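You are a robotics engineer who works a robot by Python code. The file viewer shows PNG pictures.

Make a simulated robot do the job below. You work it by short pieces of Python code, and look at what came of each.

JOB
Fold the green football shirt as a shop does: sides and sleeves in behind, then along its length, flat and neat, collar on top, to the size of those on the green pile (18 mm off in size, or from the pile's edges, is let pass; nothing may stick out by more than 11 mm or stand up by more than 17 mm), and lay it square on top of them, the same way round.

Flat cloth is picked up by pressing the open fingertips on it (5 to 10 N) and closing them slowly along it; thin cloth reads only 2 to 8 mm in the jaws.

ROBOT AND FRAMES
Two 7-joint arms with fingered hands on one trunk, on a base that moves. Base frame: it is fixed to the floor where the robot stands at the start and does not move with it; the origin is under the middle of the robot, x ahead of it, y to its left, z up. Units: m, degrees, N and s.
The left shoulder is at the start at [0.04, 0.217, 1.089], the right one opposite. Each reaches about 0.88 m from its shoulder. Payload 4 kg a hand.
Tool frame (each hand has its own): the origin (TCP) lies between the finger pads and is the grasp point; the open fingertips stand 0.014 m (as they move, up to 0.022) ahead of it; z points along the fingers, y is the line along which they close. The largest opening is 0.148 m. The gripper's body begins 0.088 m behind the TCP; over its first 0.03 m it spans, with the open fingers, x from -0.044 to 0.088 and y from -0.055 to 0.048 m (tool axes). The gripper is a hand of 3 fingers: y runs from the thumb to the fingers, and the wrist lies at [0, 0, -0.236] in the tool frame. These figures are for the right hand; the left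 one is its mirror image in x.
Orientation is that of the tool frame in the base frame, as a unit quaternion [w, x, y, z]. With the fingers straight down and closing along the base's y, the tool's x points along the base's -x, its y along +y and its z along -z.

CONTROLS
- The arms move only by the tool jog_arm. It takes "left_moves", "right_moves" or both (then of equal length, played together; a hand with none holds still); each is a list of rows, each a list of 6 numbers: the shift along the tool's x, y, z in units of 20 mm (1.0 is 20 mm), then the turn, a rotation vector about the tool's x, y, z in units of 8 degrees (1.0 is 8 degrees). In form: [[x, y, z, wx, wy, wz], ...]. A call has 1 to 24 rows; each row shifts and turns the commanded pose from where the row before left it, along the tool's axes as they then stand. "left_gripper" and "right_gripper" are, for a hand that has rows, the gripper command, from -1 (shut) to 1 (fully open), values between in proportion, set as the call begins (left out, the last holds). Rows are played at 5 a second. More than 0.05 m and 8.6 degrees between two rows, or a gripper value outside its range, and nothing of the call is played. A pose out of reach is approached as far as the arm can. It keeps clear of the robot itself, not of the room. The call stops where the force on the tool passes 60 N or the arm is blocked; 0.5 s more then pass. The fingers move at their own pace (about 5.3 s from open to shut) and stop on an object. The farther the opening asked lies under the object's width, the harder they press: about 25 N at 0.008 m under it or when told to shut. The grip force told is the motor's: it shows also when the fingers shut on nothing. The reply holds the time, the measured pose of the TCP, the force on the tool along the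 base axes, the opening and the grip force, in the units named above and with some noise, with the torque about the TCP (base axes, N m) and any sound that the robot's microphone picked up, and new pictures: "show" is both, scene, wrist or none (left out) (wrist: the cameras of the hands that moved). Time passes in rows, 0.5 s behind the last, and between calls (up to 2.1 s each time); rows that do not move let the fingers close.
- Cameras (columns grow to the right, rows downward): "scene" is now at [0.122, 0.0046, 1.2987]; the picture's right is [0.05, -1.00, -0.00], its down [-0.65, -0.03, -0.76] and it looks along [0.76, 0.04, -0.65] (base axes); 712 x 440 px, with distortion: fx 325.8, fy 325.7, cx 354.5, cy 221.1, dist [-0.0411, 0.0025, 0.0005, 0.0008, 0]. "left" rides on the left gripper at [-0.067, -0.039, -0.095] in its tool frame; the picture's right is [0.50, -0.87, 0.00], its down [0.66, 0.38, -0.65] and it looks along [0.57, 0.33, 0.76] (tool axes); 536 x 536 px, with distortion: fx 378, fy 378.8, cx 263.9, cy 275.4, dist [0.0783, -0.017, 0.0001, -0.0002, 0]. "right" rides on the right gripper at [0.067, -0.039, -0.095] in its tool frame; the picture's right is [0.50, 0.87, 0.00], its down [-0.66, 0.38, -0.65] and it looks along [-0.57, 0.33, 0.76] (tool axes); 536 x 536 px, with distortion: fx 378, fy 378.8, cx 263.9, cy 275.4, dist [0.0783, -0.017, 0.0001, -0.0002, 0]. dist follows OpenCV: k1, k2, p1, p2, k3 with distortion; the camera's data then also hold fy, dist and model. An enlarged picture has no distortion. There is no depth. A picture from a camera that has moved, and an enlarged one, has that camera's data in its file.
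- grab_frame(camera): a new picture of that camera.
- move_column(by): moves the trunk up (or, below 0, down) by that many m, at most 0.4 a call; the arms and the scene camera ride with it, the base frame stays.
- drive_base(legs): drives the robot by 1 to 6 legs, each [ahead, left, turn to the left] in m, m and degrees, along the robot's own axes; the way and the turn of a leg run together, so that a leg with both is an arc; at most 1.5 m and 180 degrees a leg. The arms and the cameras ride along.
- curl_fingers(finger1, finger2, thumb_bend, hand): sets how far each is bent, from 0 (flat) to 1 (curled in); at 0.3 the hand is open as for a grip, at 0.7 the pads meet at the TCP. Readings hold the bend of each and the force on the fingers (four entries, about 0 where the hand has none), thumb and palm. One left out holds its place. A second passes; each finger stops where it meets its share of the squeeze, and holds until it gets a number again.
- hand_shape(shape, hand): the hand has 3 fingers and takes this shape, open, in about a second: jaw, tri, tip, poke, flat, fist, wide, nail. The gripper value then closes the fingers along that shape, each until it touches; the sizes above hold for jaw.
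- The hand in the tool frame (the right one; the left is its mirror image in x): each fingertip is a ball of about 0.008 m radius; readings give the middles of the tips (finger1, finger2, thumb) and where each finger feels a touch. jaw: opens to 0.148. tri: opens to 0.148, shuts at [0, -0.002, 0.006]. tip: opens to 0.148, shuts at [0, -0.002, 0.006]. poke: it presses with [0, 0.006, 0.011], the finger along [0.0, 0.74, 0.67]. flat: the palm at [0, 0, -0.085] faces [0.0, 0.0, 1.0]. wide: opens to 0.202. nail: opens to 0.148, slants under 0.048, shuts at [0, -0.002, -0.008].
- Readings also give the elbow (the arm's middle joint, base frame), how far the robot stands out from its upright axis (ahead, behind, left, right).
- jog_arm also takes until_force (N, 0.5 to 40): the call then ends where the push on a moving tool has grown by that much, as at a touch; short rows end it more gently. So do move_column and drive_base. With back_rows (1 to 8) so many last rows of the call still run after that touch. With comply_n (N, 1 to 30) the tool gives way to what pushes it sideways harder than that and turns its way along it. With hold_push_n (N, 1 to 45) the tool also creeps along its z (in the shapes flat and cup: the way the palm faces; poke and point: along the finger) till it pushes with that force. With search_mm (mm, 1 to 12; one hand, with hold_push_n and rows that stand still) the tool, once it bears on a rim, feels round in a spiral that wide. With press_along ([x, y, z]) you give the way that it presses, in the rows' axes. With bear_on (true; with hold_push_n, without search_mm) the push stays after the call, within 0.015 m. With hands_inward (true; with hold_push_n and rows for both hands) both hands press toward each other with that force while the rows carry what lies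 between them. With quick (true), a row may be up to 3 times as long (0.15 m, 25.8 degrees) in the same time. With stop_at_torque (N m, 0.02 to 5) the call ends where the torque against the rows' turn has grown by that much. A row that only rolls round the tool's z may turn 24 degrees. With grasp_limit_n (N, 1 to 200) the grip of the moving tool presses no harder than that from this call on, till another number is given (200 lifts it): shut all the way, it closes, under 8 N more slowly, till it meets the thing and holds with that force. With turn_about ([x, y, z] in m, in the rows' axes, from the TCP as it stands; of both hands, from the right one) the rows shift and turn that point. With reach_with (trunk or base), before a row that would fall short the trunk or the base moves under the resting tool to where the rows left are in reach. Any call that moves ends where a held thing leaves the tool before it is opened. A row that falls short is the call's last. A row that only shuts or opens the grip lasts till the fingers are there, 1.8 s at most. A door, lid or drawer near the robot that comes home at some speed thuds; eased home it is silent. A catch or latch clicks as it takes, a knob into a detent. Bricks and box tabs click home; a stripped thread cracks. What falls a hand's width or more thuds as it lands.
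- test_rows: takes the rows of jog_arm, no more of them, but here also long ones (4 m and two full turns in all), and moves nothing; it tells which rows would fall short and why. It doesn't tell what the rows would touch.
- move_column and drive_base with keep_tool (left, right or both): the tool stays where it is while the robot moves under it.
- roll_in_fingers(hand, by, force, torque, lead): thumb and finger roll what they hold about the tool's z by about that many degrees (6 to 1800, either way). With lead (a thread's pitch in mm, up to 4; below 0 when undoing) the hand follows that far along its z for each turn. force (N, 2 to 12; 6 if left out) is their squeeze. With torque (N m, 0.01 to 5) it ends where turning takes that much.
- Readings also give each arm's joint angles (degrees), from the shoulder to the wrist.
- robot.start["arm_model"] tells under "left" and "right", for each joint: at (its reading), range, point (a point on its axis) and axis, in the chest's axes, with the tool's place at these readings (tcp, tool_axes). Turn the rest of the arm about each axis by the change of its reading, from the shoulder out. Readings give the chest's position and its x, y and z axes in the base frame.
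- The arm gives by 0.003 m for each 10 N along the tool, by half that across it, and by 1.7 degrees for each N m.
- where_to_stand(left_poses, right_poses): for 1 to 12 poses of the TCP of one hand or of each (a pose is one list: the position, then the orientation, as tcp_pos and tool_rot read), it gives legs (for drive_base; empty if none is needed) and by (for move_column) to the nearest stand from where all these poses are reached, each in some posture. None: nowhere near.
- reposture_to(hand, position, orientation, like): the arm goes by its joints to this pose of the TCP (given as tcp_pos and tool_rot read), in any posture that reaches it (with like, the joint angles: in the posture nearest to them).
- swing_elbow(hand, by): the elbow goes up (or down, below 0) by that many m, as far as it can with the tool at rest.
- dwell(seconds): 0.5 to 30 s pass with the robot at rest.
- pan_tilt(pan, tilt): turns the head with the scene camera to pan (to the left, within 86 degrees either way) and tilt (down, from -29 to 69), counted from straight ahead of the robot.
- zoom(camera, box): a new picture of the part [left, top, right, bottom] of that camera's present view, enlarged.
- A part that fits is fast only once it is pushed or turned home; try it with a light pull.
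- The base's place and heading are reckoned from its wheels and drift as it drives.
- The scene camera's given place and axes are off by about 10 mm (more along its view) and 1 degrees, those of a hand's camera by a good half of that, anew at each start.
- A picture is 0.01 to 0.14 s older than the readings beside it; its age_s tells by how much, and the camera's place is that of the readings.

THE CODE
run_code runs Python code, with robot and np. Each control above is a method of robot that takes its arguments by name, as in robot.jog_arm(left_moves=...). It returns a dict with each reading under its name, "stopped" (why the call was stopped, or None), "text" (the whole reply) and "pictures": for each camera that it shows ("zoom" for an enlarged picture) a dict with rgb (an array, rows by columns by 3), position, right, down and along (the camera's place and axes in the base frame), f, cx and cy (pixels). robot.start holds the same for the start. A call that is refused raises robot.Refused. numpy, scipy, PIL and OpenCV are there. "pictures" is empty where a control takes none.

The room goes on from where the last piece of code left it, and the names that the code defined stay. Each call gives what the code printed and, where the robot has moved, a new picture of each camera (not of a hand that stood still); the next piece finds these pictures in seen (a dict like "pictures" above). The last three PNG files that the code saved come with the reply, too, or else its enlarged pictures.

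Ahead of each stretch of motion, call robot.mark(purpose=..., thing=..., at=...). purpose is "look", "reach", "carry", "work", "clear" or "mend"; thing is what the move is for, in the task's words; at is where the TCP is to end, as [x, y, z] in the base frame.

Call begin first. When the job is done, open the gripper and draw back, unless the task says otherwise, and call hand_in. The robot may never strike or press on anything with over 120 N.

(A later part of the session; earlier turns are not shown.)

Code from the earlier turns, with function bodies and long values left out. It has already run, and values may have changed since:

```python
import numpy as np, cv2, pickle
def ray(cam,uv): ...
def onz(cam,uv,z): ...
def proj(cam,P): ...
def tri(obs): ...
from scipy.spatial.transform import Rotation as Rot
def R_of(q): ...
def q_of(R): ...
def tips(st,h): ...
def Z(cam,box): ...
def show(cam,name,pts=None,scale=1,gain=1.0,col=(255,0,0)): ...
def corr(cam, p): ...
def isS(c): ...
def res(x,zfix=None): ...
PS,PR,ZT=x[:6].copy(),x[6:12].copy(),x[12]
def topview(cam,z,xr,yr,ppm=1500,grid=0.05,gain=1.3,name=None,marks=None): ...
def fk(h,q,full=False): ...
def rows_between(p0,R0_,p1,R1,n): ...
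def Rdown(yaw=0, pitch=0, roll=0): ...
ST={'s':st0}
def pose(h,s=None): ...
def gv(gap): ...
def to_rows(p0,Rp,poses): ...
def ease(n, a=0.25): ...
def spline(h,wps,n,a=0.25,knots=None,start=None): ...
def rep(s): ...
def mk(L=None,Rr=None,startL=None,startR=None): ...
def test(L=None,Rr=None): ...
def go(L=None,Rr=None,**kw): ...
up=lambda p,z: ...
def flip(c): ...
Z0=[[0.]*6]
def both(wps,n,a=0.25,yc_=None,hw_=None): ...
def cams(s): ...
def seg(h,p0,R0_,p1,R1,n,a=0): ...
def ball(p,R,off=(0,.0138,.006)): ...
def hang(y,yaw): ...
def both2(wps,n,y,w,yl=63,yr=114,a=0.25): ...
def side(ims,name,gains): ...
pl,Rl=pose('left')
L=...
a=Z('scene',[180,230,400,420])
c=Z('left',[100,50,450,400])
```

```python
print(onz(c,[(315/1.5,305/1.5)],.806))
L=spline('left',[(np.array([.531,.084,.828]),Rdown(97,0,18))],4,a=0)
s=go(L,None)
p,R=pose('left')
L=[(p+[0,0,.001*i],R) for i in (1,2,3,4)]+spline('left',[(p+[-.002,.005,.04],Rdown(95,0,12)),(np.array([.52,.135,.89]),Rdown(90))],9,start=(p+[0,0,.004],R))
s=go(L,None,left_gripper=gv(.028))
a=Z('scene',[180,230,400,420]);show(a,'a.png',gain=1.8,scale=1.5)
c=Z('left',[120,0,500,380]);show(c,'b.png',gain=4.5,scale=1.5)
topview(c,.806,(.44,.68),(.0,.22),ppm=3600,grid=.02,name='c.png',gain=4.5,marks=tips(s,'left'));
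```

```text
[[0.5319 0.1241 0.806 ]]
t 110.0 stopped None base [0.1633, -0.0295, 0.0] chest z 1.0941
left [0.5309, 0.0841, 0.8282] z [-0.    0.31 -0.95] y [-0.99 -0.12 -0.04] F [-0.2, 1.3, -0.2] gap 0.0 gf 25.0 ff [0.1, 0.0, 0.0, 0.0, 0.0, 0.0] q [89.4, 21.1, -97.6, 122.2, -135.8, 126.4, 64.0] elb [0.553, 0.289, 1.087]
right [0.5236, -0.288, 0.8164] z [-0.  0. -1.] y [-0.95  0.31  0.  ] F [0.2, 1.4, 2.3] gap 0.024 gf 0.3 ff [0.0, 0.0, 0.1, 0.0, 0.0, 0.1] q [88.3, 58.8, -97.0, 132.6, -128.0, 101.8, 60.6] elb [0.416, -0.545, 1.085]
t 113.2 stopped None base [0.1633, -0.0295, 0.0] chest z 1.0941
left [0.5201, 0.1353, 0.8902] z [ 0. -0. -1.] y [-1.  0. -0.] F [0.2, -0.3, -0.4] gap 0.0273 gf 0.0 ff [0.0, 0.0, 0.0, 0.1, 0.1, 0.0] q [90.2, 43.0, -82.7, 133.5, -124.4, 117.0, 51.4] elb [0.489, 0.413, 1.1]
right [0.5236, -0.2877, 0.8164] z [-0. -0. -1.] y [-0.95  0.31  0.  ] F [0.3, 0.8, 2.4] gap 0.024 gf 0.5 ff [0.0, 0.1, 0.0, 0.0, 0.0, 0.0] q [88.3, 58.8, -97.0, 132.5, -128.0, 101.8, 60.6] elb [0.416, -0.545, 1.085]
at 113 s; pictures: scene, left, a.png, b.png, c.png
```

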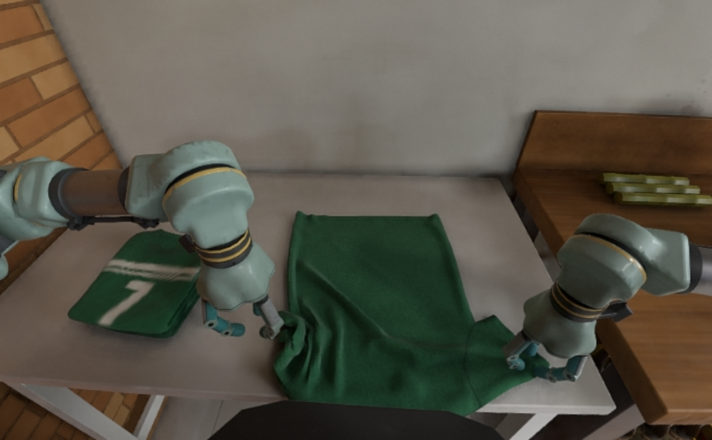

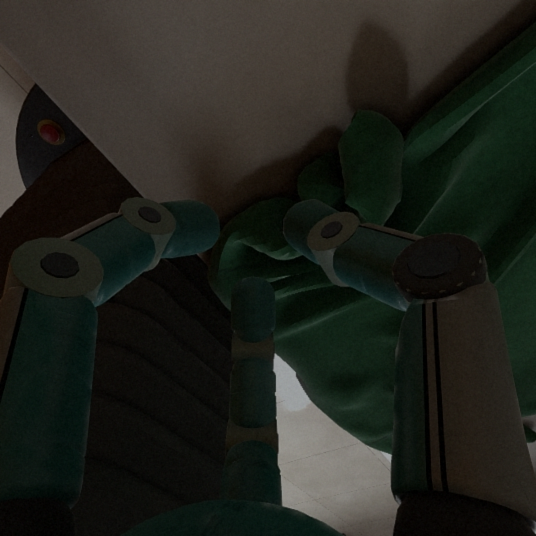

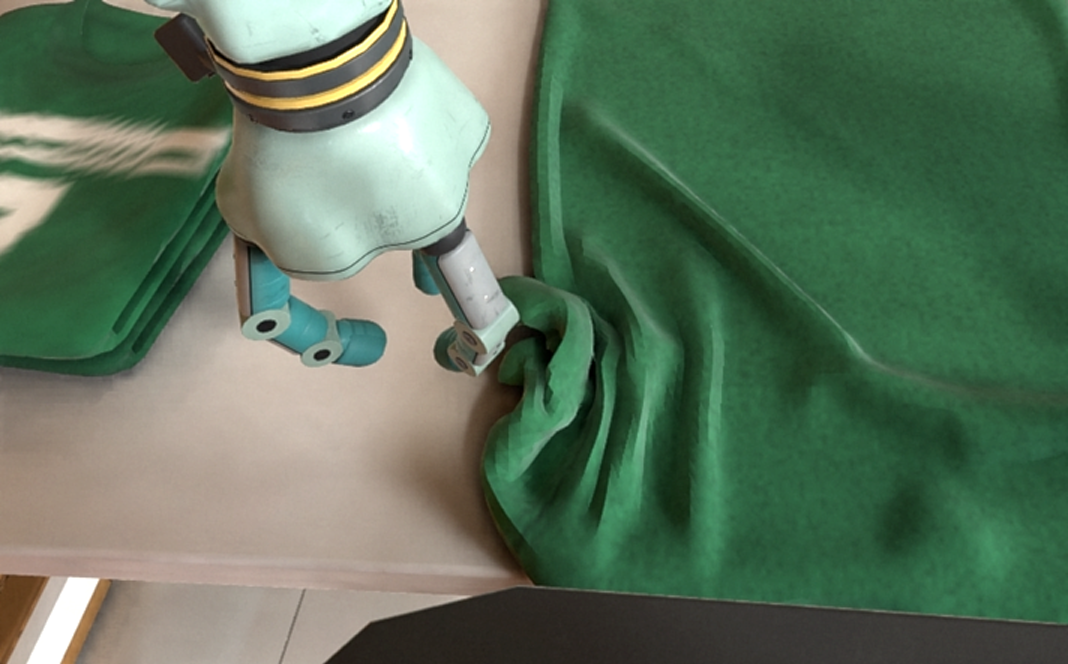

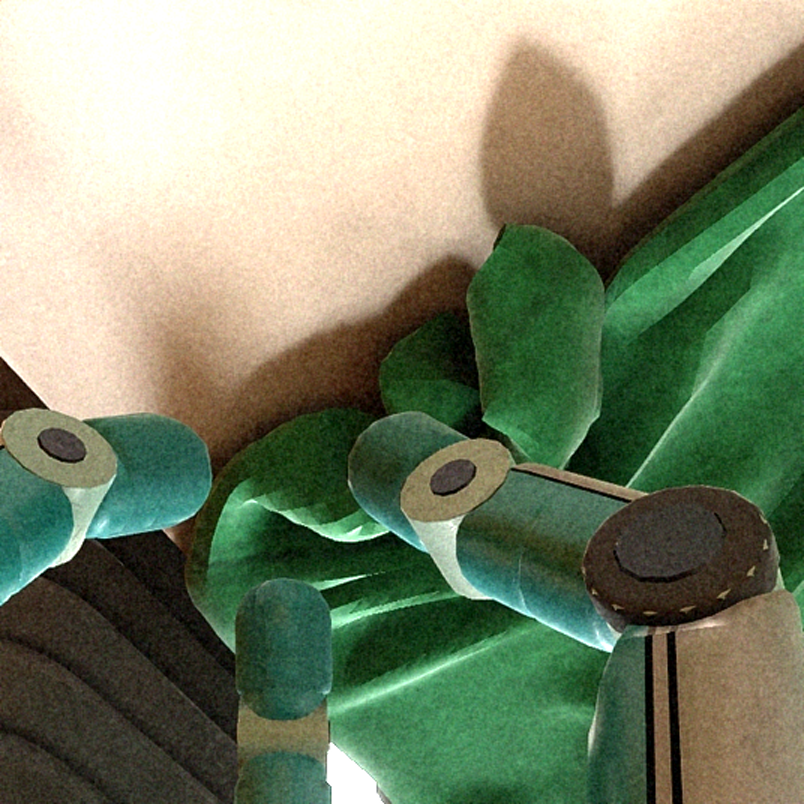

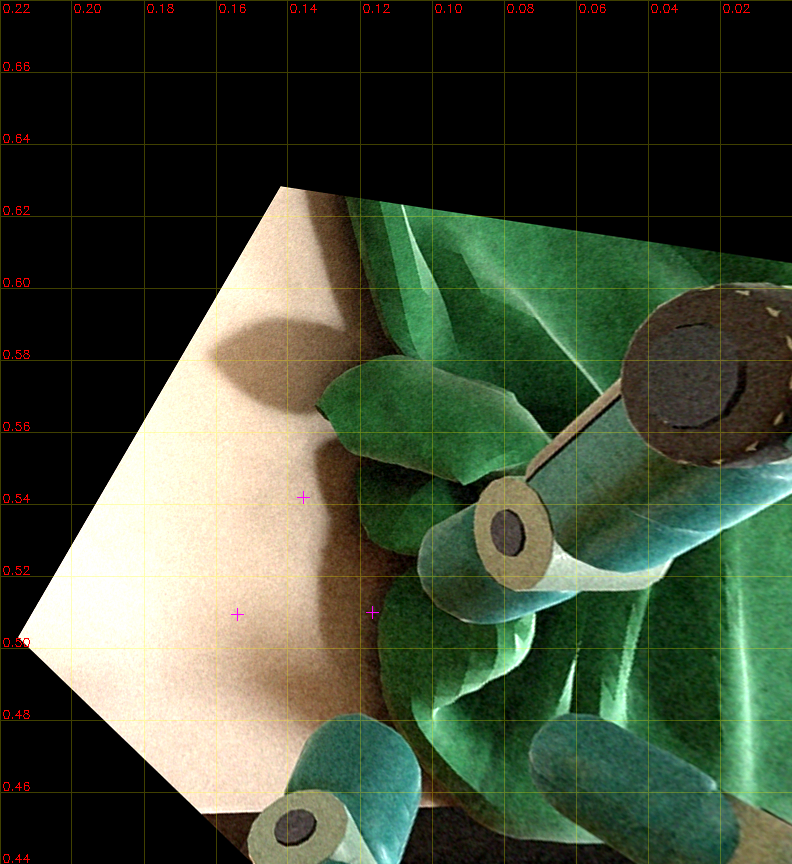

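```python
a=Z('scene',[262,305,337,385]);show(a,'a.png',gain=2.4,scale=1.8)
c=Z('left',[265,100,415,250]);show(c,'b.png',gain=6,scale=1.6)
```

```text
at 113 s; pictures: a.png, b.png
```

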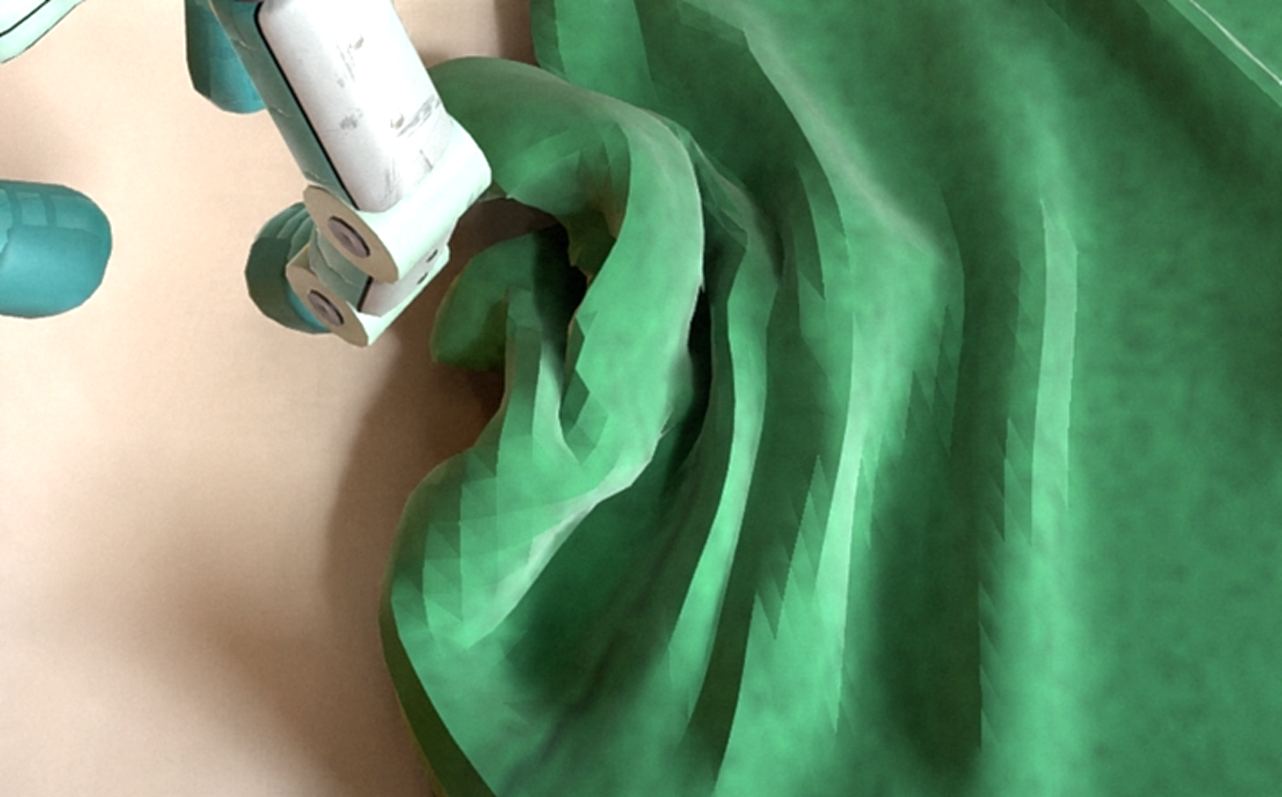

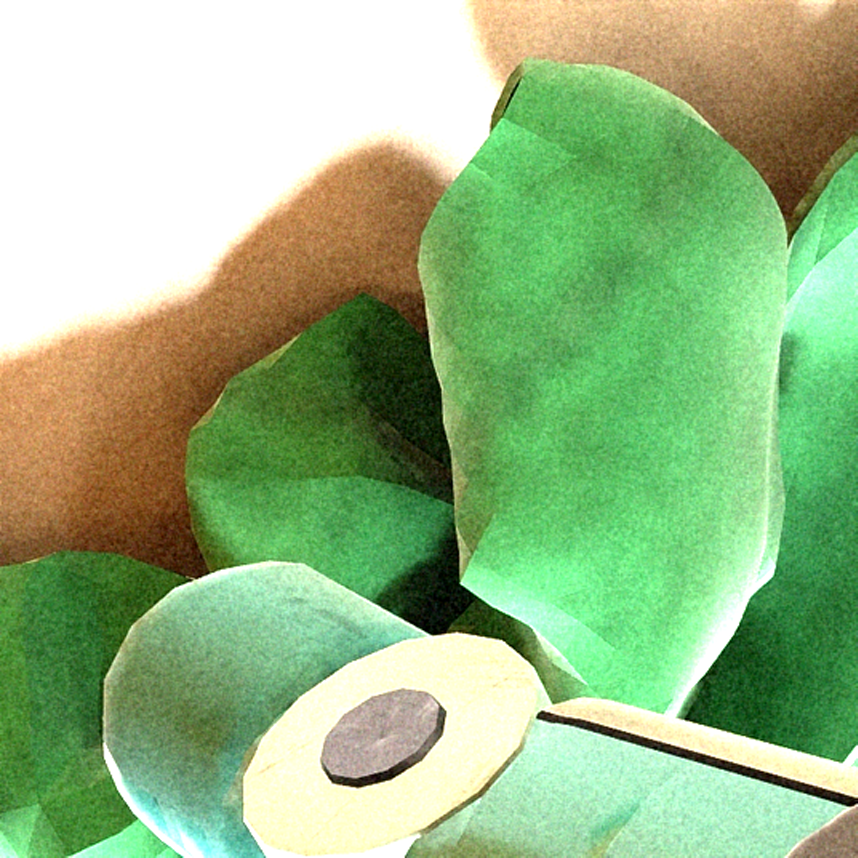

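```python
robot.mark(purpose='reach',thing='end of the left sleeve of the green football shirt',at=[.535,.112,.817])
cL=np.array([.534,.112,0]);RL=Rdown(120)
L=spline('left',[(up(cL+[0,.004,0],.85),RL),(up(cL,.824),RL)],9)
s=go(L,None,left_gripper=gv(.022))
s=go([(up(cL,z),RL) for z in (.821,.818,.815,.812)],None,until_force=4.5)
c=Z('left',[150,120,380,350]);show(c,'a.png',gain=6)
s=rep(robot.jog_arm(left_moves=Z0*7,left_gripper=-1,hold_push_n=6))
robot.mark(purpose='mend',thing='pull the left sleeve of the green football shirt straight',at=[.52,.21,.825])
L=spline('left',[(np.array([.532,.125,.835]),RL),(np.array([.522,.205,.832]),Rdown(110))],12,a=.2)
s=go(L,None)
a=Z('scene',[160,190,560,420]);show(a,'b.png',gain=1.8,scale=1.5)
```

```text
t 115.5 stopped None base [0.1633, -0.0295, 0.0] chest z 1.0941
left [0.5338, 0.1123, 0.8244] z [-0.01  0.   -1.  ] y [-0.87 -0.5   0.  ] F [0.4, 0.0, 0.1] gap 0.0216 gf 0.1 ff [0.0, 0.0, 0.1, 0.0, 0.0, 0.0] q [79.1, 38.5, -83.4, 129.2, -135.9, 117.0, 80.5] elb [0.501, 0.39, 1.041]
right [0.5236, -0.2877, 0.8164] z [-0. -0. -1.] y [-0.95  0.31  0.  ] F [0.4, 0.8, 2.1] gap 0.024 gf 0.3 ff [0.1, 0.0, 0.0, 0.0, 0.1, 0.0] q [88.3, 58.8, -97.0, 132.5, -128.0, 101.8, 60.6] elb [0.416, -0.545, 1.085]
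t 117.0 stopped stopped in row 4 (left hand): the force on the tool changed by as much as was asked; the commanded pose now lies on the row's line, as far along as the tool got base [0.1633, -0.0295, 0.0] chest z 1.0941
left [0.5339, 0.1118, 0.8171] z [ 0. -0. -1.] y [-0.86 -0.5  -0.  ] F [0.4, 0.0, 3.0] gap 0.0216 gf 0.1 ff [0.0, 0.1, 0.0, 0.1, 0.0, 0.0] q [78.2, 38.5, -83.9, 129.4, -137.2, 116.4, 81.5] elb [0.5, 0.39, 1.036]
right [0.5236, -0.2877, 0.8164] z [-0. -0. -1.] y [-0.95  0.31  0.  ] F [0.3, 0.7, 2.2] gap 0.024 gf 0.6 ff [0.0, 0.1, 0.0, 0.0, 0.1, 0.0] q [88.3, 58.8, -97.0, 132.5, -128.0, 101.8, 60.6] elb [0.416, -0.545, 1.085]
t 119.8 stopped None base [0.1633, -0.0295, 0.0] chest z 1.0941
left [0.5348, 0.112, 0.8167] z [ 0. -0. -1.] y [-0.86 -0.5  -0.  ] F [0.5, -0.5, 5.8] gap 0.0 gf 25.5 ff [0.0, 0.1, 0.1, 0.1, 0.0, 0.0] q [78.2, 38.6, -84.0, 129.3, -137.3, 116.3, 81.3] elb [0.5, 0.39, 1.036]
right [0.5236, -0.2878, 0.8164] z [-0.  0. -1.] y [-0.95  0.31  0.  ] F [0.4, 1.2, 2.2] gap 0.024 gf 0.6 ff [0.1, 0.0, 0.0, 0.0, 0.1, 0.1] q [88.3, 58.8, -97.0, 132.5, -128.0, 101.8, 60.6] elb [0.416, -0.545, 1.085]
t 122.6 stopped None base [0.1633, -0.0295, 0.0] chest z 1.0941
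left [0.5214, 0.2054, 0.8299] z [-0. -0. -1.] y [-0.94 -0.34  0.  ] F [0.4, -2.1, -0.4] gap 0.0 gf 24.8 ff [0.0, 0.1, 0.0, 0.0, 0.0, 0.0] q [80.9, 55.8, -84.7, 133.7, -131.9, 112.0, 61.0] elb [0.429, 0.471, 1.061]
right [0.5235, -0.2871, 0.8167] z [-0. -0. -1.] y [-0.95  0.31  0.  ] F [0.3, 2.0, 1.6] gap 0.024 gf 0.5 ff [0.0, 0.0, 0.0, 0.0, 0.0, 0.0] q [88.3, 58.8, -96.9, 132.5, -127.9, 101.8, 60.6] elb [0.416, -0.544, 1.085]
at 123 s; pictures: scene, left, a.png, b.png
```

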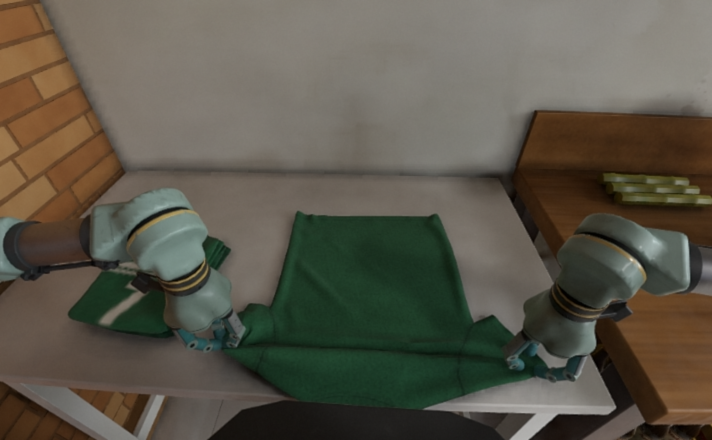

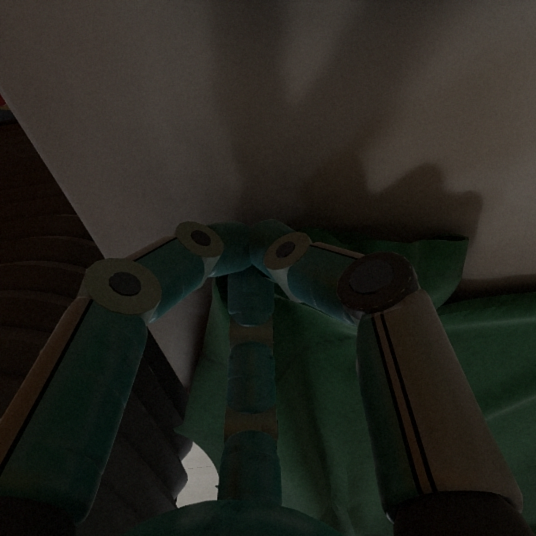

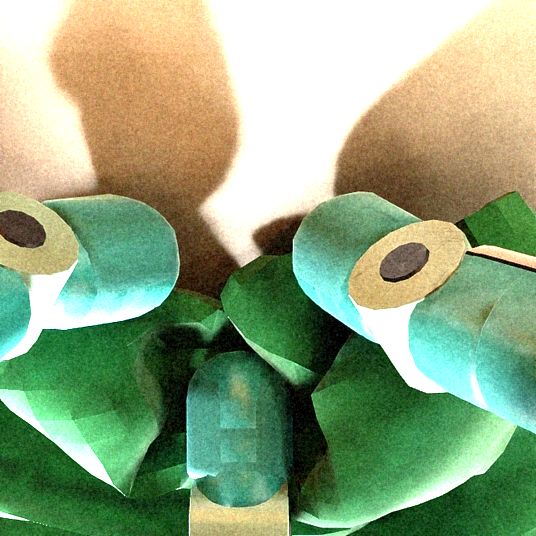

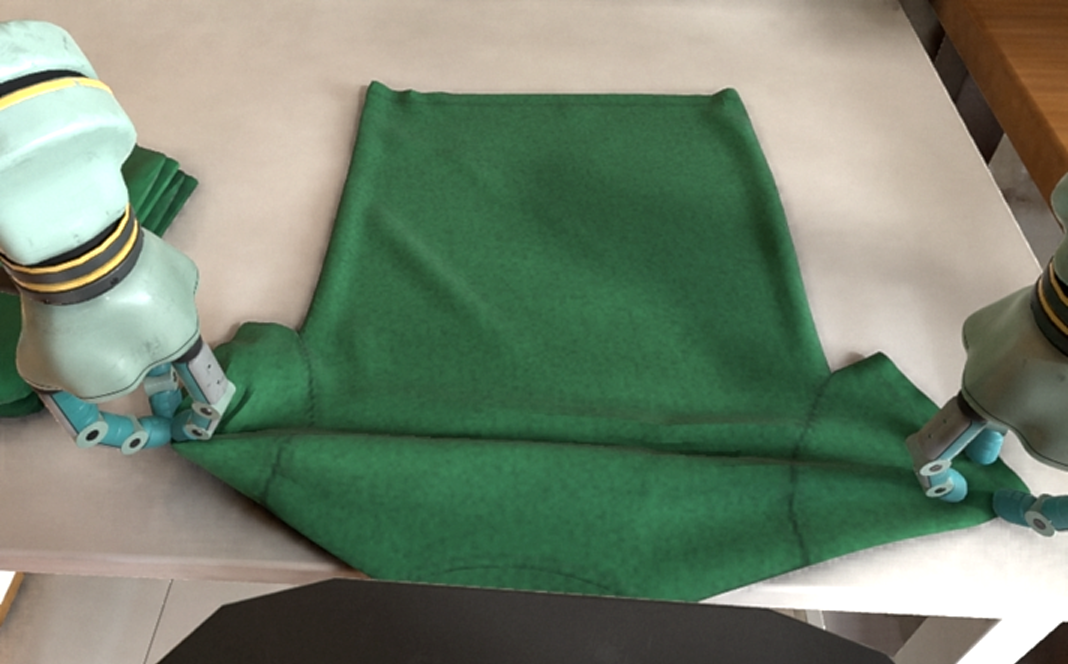

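```python
robot.mark(purpose='clear',thing='right sleeve of the green football shirt',at=[.53,-.27,.875])
L=spline('left',[(np.array([.511,.198,.821]),Rdown(110))],6)
pr,Rr_=pose('right')
Rr=spline('right',[(pr+[0,0,.055],Rr_)],6)
s=go(L,Rr)
a=Z('scene',[160,190,560,420]);show(a,'a.png',gain=1.8,scale=1.5)
topview(corr(a,PS),ZT,(.4,1.02),(-.38,.28),ppm=1400,name='b.png');
```

```text
t 124.7 stopped None base [0.1633, -0.0295, 0.0] chest z 1.0941
left [0.5113, 0.1976, 0.821] z [-0. -0. -1.] y [-0.94 -0.34  0.  ] F [0.5, 0.4, 0.5] gap 0.0 gf 25.1 ff [0.1, 0.1, 0.1, 0.0, 0.1, 0.0] q [79.3, 54.9, -85.0, 135.7, -133.5, 111.8, 64.0] elb [0.432, 0.467, 1.054]
right [0.5236, -0.2873, 0.8717] z [-0. -0. -1.] y [-0.95  0.31  0.  ] F [-0.2, 0.6, -0.4] gap 0.0316 gf 0.0 ff [0.1, 0.1, 0.0, 0.0, 0.1, 0.1] q [95.3, 59.0, -93.4, 133.0, -121.8, 108.2, 57.4] elb [0.414, -0.545, 1.113]
at 125 s; pictures: scene, right, left, a.png, b.png
```

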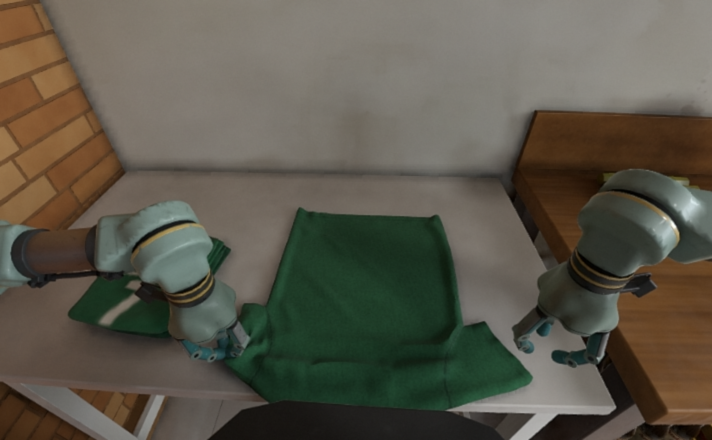

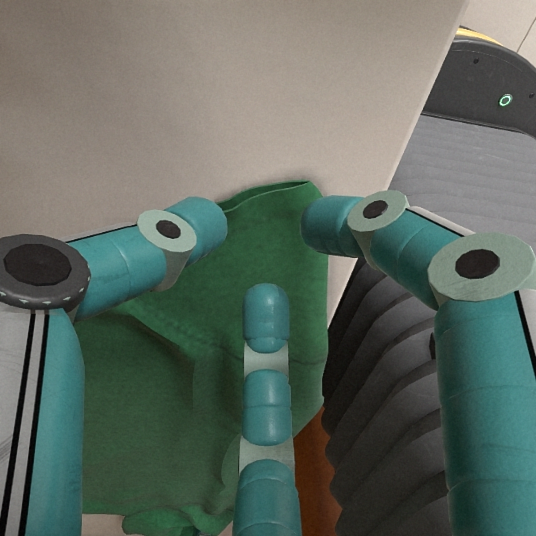

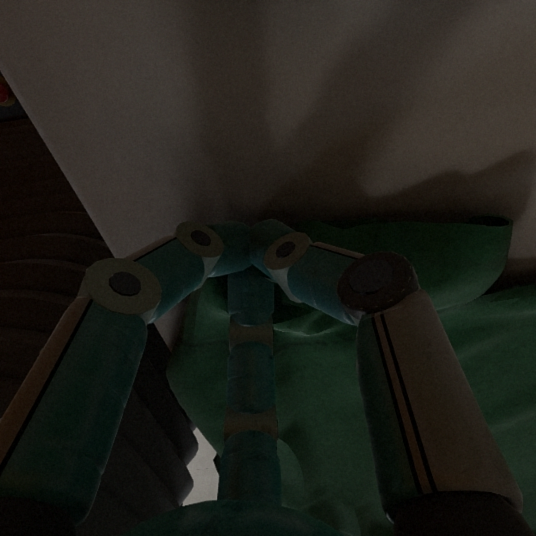

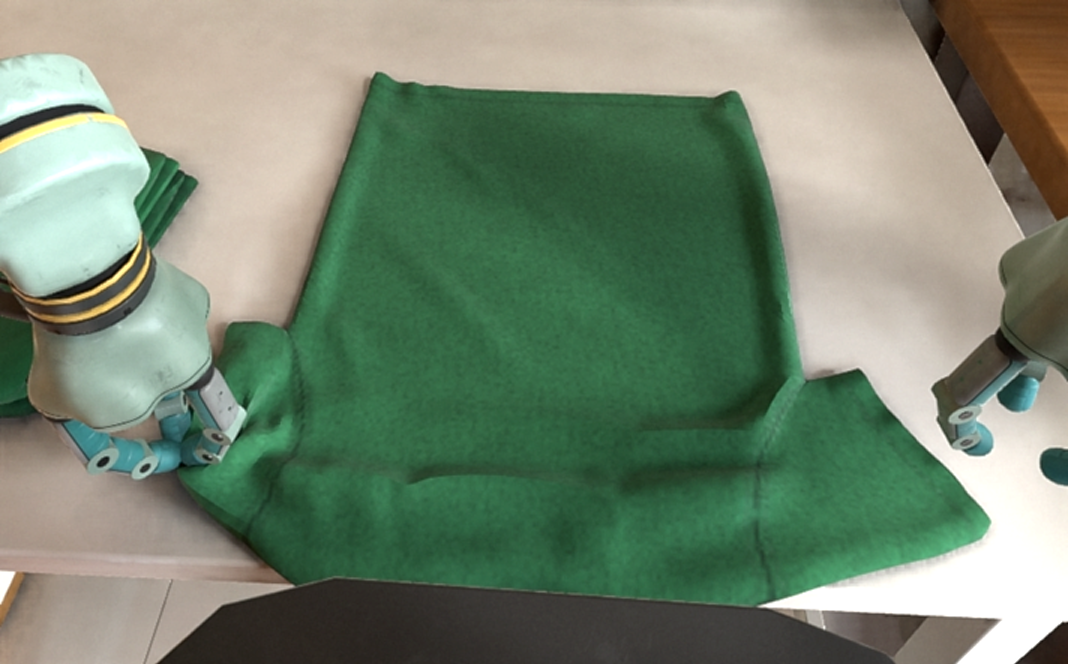

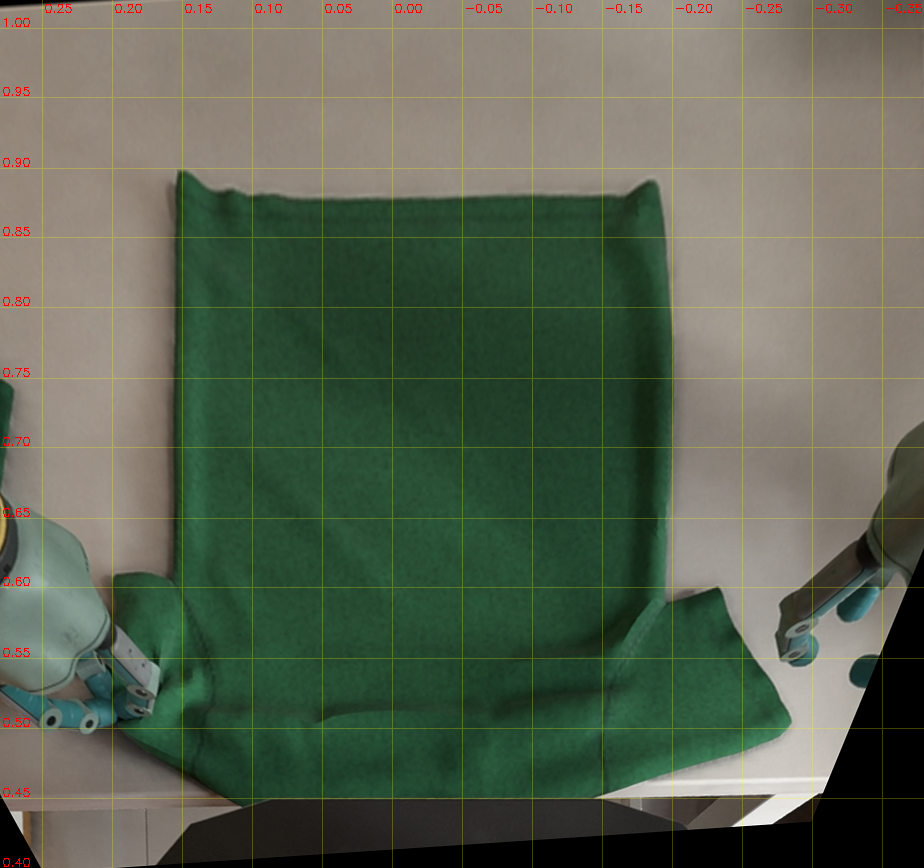

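```python
def base_T(b):
    R=Rot.from_euler('z',b[2],degrees=True).as_matrix();return np.array([b[0],b[1],0.]),R
def emul(poses,cand,dz=0):
    t0,R0_=base_T(ST['s']['robot x, y, heading']);t1,R1=base_T(cand)
    return [(t0+R0_@R1.T@(np.array(p)-t1)-[0,0,dz],R0_@R1.T@R) for p,R in poses]
def foldarc(x0,x1,y0,y1,hgt,n,yaw,tilt,z0=.818,z1=.828,a=.2):
    out=[]
    for f in ease(n,a):
        th=np.pi*f;g=(1-np.cos(th))/2
        out.append((np.array([x0+(x1-x0)*g,y0+(y1-y0)*g,z0+(z1-z0)*g+hgt*np.sin(th)]),Rdown(yaw,0,tilt*f)))
    return out
for cand in ([.163,-.04,40],[.163,-.06,45],[.163,-.03,32]):
    Lw=[pose('left')]*4+foldarc(.511,.511,.198,-.03,.075,10,110,10)
    Rw=[(np.array([.62,0,.89]),Rdown(112)),(np.array([.75,.08,.89]),Rdown(150)),(np.array([.853,.143,.86]),Rdown(180)),(np.array([.853,.143,.817]),Rdown(180))]+foldarc(.853,.853,.143,.03,.042,10,180,45)
    print(cand,robot.test_rows(left_moves=to_rows(*pose('left'),emul(Lw,cand)),right_moves=to_rows(*pose('right'),emul(Rw,cand)))['text'])
```

```text
[0.163, -0.04, 40] left hand would fall short: row 12, 13, 14 (row 12: joint 2 at its end (1 is at the shoulder); short by 0.018 m and 1.0 degrees; no clear posture reaches the last pose from here; it does with the base -0.071 m ahead and -0.071 to the left; it does with the tool turned by [-13.0, -6.0, -2.0] degrees about the base axes; with reach_with the robot looks for a place from which the rows are in reach)
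left fingertips at the last pose, as now bent (base frame): [[0.436, -0.241, 0.819], [0.428, -0.253, 0.818], [0.443, -0.247, 0.82]]
right fingertips at the last pose, as now bent (base frame): [[0.749, -0.435, 0.816], [0.719, -0.41, 0.816], [0.75, -0.404, 0.84]]
[0.163, -0.06, 45] left hand would fall short: row 12, 13, 14 (row 12: joint 2 at its end (1 is at the shoulder); short by 0.03 m and 1.0 degrees; no clear posture reaches the last pose from here; it does with the base -0.071 m ahead and -0.071 to the left; it does with the tool turned by [-14.0, -5.0, -2.0] degrees about the base axes; with reach_with the robot looks for a place from which the rows are in reach)
left fingertips at the last pose, as now bent (base frame): [[0.431, -0.249, 0.819], [0.422, -0.261, 0.818], [0.437, -0.257, 0.82]]
right fingertips at the last pose, as now bent (base frame): [[0.726, -0.47, 0.816], [0.698, -0.443, 0.815], [0.73, -0.44, 0.84]]
[0.163, -0.03, 32] every row is in reach
left fingertips at the last pose, as now bent (base frame): [[0.457, -0.209, 0.819], [0.451, -0.222, 0.819], [0.465, -0.215, 0.82]]
right fingertips at the last pose, as now bent (base frame): [[0.795, -0.358, 0.816], [0.761, -0.338, 0.816], [0.791, -0.327, 0.84]]
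at 125 s; pictures: scene
```

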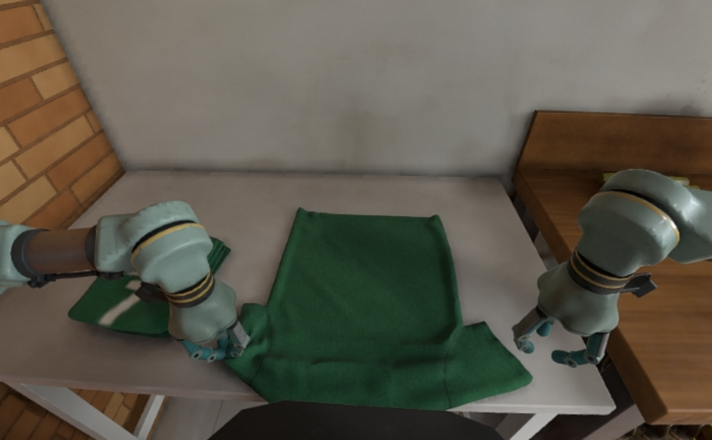

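```python
cand=[.165,-.025,34]
Lw=[pose('left')]*4+foldarc(.511,.511,.198,-.04,.075,10,110,0)
Rw=[(np.array([.62,0,.89]),Rdown(112)),(np.array([.75,.08,.89]),Rdown(150)),(np.array([.856,.15,.86]),Rdown(180)),(np.array([.856,.15,.815]),Rdown(180))]+foldarc(.856,.856,.15,.03,.042,10,180,45)
t=robot.test_rows(left_moves=to_rows(*pose('left'),emul(Lw,cand)),right_moves=to_rows(*pose('right'),emul(Rw,cand)))['text'];print(t)
Zp2=Z('scene',[55,215,245,345]);Sp2=corr(Zp2,PS)
if t.startswith('every'):
    robot.mark(purpose='reach',thing='left side edge of the green football shirt near the hem',at=[.853,.143,.817])
    s=rep(robot.drive_base(legs=[[0.002,0.004,34]],keep_tool='left'))
```

```text
every row is in reach
left fingertips at the last pose, as now bent (base frame): [[0.44, -0.231, 0.818], [0.434, -0.244, 0.82], [0.448, -0.237, 0.819]]
right fingertips at the last pose, as now bent (base frame): [[0.781, -0.384, 0.816], [0.748, -0.363, 0.816], [0.779, -0.354, 0.841]]
t 130.1 stopped None base [0.1648, -0.0274, 34.6] chest z 1.094
left [0.5095, 0.2005, 0.8208] z [-0.    0.01 -1.  ] y [-0.93 -0.36  0.  ] F [0.2, 0.4, -0.1] gap 0.0 gf 24.9 ff [0.0, 0.0, 0.0, 0.0, 0.0, 0.0] q [84.8, 13.0, -90.4, 107.1, -130.8, 109.7, 45.0] elb [0.339, 0.422, 1.062]
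right [0.6063, -0.0331, 0.8713] z [-0. -0. -1.] y [-0.96 -0.28  0.  ] F [0.1, 0.4, 0.5] gap 0.0316 gf 0.0 ff [0.1, 0.0, 0.1, 0.1, 0.0, 0.0] q [95.3, 59.0, -93.4, 133.1, -121.9, 108.2, 57.5] elb [0.663, -0.307, 1.113]
at 130 s; pictures: scene, right, 170_zoom.png
```

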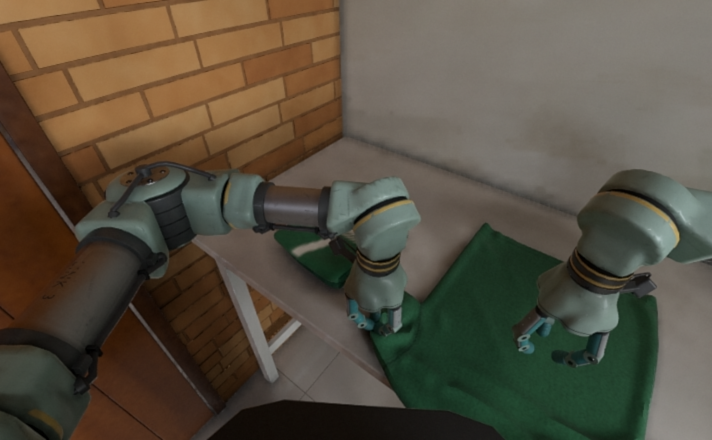

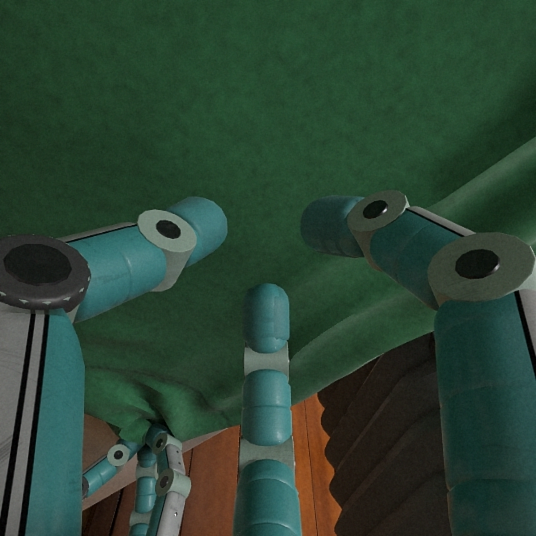

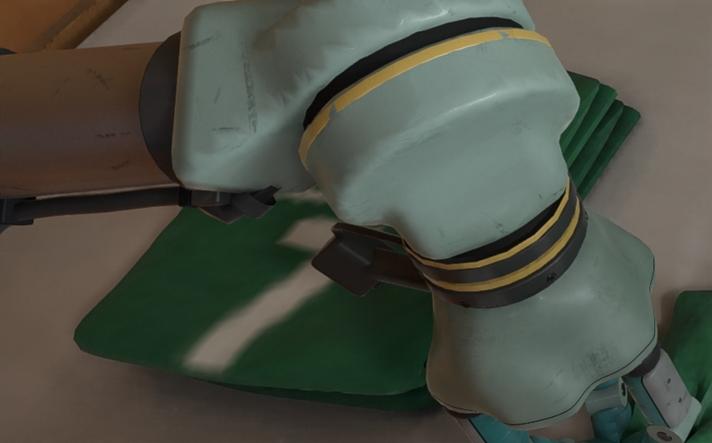

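```python
robot.mark(purpose='look',thing='green football shirt',at=[.606,-.033,.871])
s=robot.pan_tilt(pan=-27,tilt=45);ST['s']=s
C=cams(s['pictures'])
topview(C['scene'],ZT,(.38,1.06),(-.4,.55),ppm=1200,name='a.png',gain=1.7)
u=proj(C['scene'],[[.86,.14,.806]])[0];print(u)
a=Z('scene',[u[0]-50,u[1]-35,u[0]+60,u[1]+45]);show(a,'b.png',gain=2)
topview(corr(a,PS),.808,(.76,.94),(.04,.22),ppm=3500,grid=.02,name='c.png',gain=1.9);
```

```text
[332.0598 184.033 ]
at 131 s; pictures: scene, a.png, b.png, c.png
```

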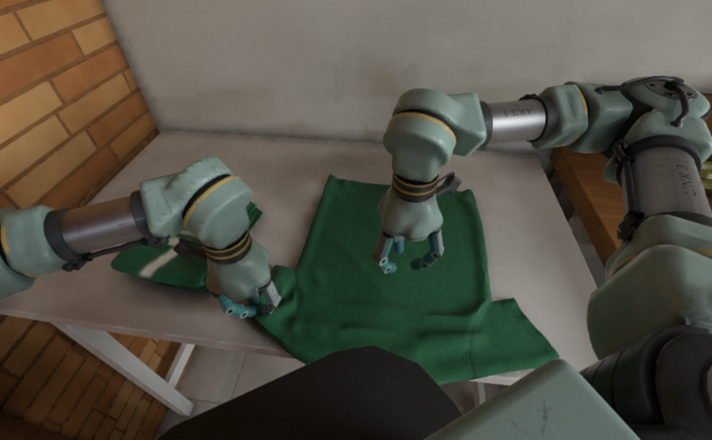

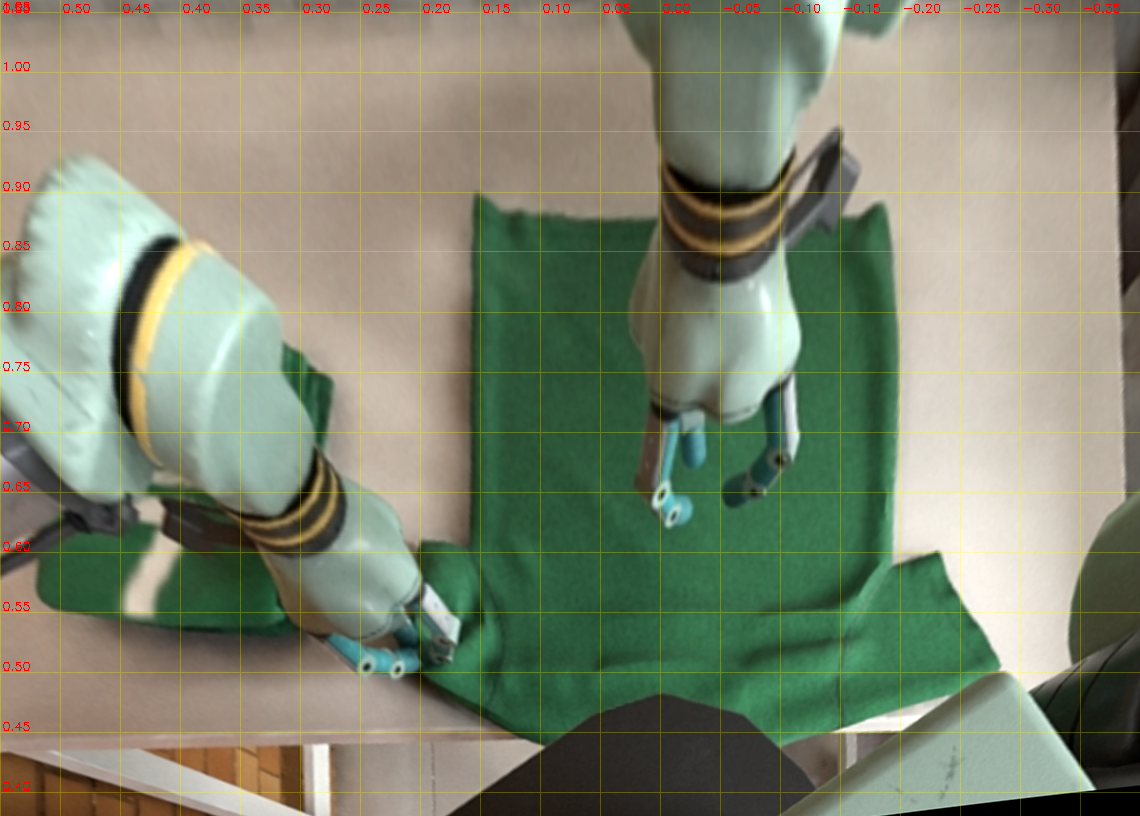

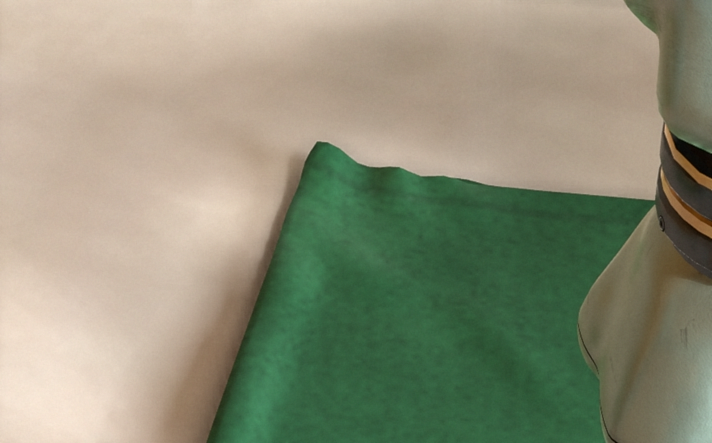

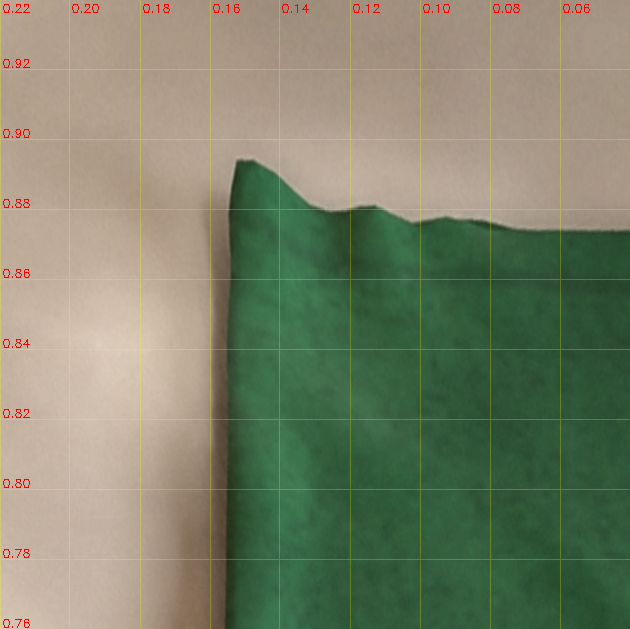

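```python
cR=np.array([.852,.142,0]);RR=Rdown(180)
robot.mark(purpose='reach',thing='left side edge of the green football shirt near the hem',at=[.852,.142,.817])
Rr=spline('right',[(np.array([.75,.07,.882]),Rdown(150)),(up(cR,.842),RR)],15)
test(None,Rr)
s=go(None,Rr,right_gripper=gv(.021),show='both')
C=cams(s['pictures'])
topview(C['right'],.808,(.78,.92),(.06,.22),ppm=4000,grid=.02,name='b.png',marks=tips(s,'right'),gain=2.4);
```

```text
every row is in reach
right fingertips at the last pose, as now bent (base frame): [[0.871, 0.131, 0.836], [0.832, 0.13, 0.836], [0.852, 0.165, 0.836]]
t 135.4 stopped None base [0.1648, -0.0274, 34.6] chest z 1.094
left [0.5096, 0.2005, 0.8208] z [-0.  0. -1.] y [-0.93 -0.36  0.  ] F [0.3, 0.4, 0.3] gap 0.0 gf 25.3 ff [0.0, 0.0, 0.0, 0.1, 0.1, 0.1] q [84.9, 13.0, -90.4, 107.3, -130.9, 109.8, 45.2] elb [0.339, 0.422, 1.062]
right [0.8525, 0.1424, 0.8424] z [ 0. -0. -1.] y [-0. -1.  0.] F [-0.4, 0.6, 0.8] gap 0.0213 gf 0.0 ff [0.0, 0.0, 0.0, 0.1, 0.0, 0.0] q [93.9, 21.6, -105.5, 44.1, -108.1, 99.3, -64.6] elb [0.667, -0.072, 1.11]
at 135 s; pictures: scene, right, b.png
```

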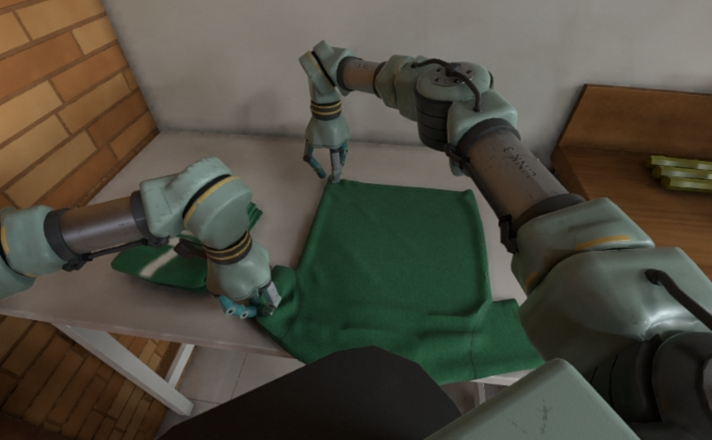

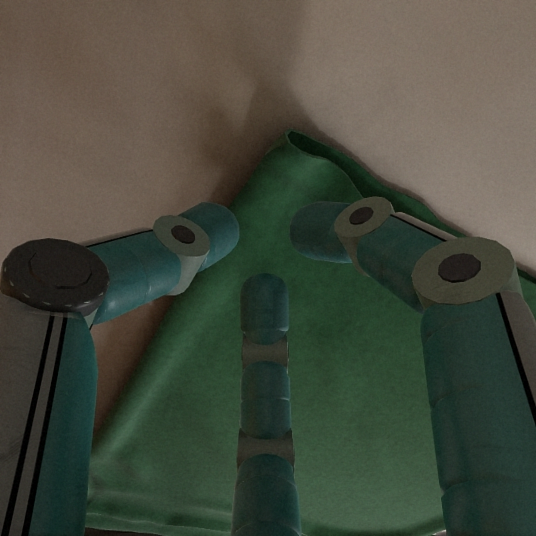

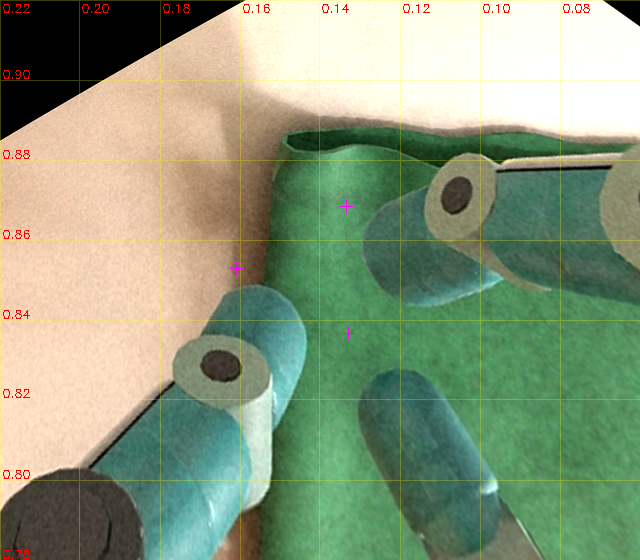

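```python
cR=np.array([.854,.141,0])
s=go(None,[(up(cR,z),RR) for z in (.836,.829,.823,.82,.817,.814,.811)],until_force=4.5)
s=rep(robot.jog_arm(right_moves=Z0*7,right_gripper=-1,hold_push_n=6))
robot.mark(purpose='work',thing='fold the left side and sleeve of the green football shirt in',at=[.51,-.03,.83])
pl,Rl=pose('left');pr,Rr_=pose('right')
FL=foldarc(pl[0],.510,pl[1],-.028,.075,20,111,0,z0=pl[2],z1=.832)
FR=foldarc(pr[0],.856,pr[1],.034,.042,20,180,45,z0=pr[2],z1=.830)
s=go(FL[:7],FR[:7])
a=Z('scene',[200,140,540,400]);show(a,'a.png',gain=1.8,scale=1.5)
```

```text
t 137.8 stopped stopped in row 7 (right hand): the force on the tool changed by as much as was asked; the commanded pose now lies on the row's line, as far along as the tool got base [0.1648, -0.0274, 34.6] chest z 1.094
left [0.5095, 0.2005, 0.8207] z [-0.  0. -1.] y [-0.93 -0.36  0.  ] F [0.3, 0.1, 0.4] gap 0.0 gf 24.6 ff [0.0, 0.0, 0.0, 0.0, 0.1, 0.0] q [84.8, 13.0, -90.4, 107.3, -130.9, 109.8, 45.1] elb [0.339, 0.422, 1.062]
right [0.8534, 0.1417, 0.8164] z [-0.01 -0.   -1.  ] y [ 0. -1.  0.] F [-0.1, 0.8, 2.8] gap 0.0211 gf 0.0 ff [0.0, 0.0, 0.0, 0.1, 0.0, 0.0] q [91.1, 20.9, -105.1, 41.9, -107.7, 97.1, -65.0] elb [0.666, -0.068, 1.094]
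t 141.0 stopped None base [0.1648, -0.0275, 34.6] chest z 1.0941
left [0.5092, 0.2005, 0.8209] z [-0.  0. -1.] y [-0.93 -0.36  0.  ] F [0.2, 0.1, 0.4] gap 0.0 gf 25.2 ff [0.0, 0.0, 0.0, 0.1, 0.1, 0.1] q [84.8, 13.0, -90.4, 107.2, -130.9, 109.8, 45.1] elb [0.339, 0.422, 1.062]
right [0.8535, 0.1415, 0.8167] z [-0. -0. -1.] y [ 0. -1.  0.] F [0.3, 0.7, 6.9] gap 0.0 gf 25.3 ff [0.0, 0.1, 0.0, 0.0, 0.1, 0.1] q [91.1, 21.0, -105.1, 42.1, -107.8, 96.9, -64.8] elb [0.666, -0.068, 1.094]
t 143.0 stopped None base [0.1648, -0.0274, 34.6] chest z 1.094
left [0.5094, 0.1466, 0.887] z [-0.    0.01 -1.  ] y [-0.93 -0.36  0.  ] F [0.2, 0.4, -0.7] gap 0.0 gf 25.1 ff [0.0, 0.0, 0.0, 0.0, 0.1, 0.0] q [91.3, 5.8, -85.6, 107.5, -126.0, 115.5, 49.7] elb [0.37, 0.388, 1.105]
right [0.8532, 0.1155, 0.8525] z [-0.    0.25 -0.97] y [-0.   -0.97 -0.25] F [0.3, 1.2, 0.1] gap 0.0 gf 24.6 ff [0.0, 0.1, 0.1, 0.1, 0.0, 0.0] q [91.9, 37.6, -96.2, 63.4, -104.4, 87.1, -56.6] elb [0.684, -0.172, 1.102]
at 143 s; pictures: scene, right, left, a.png
```

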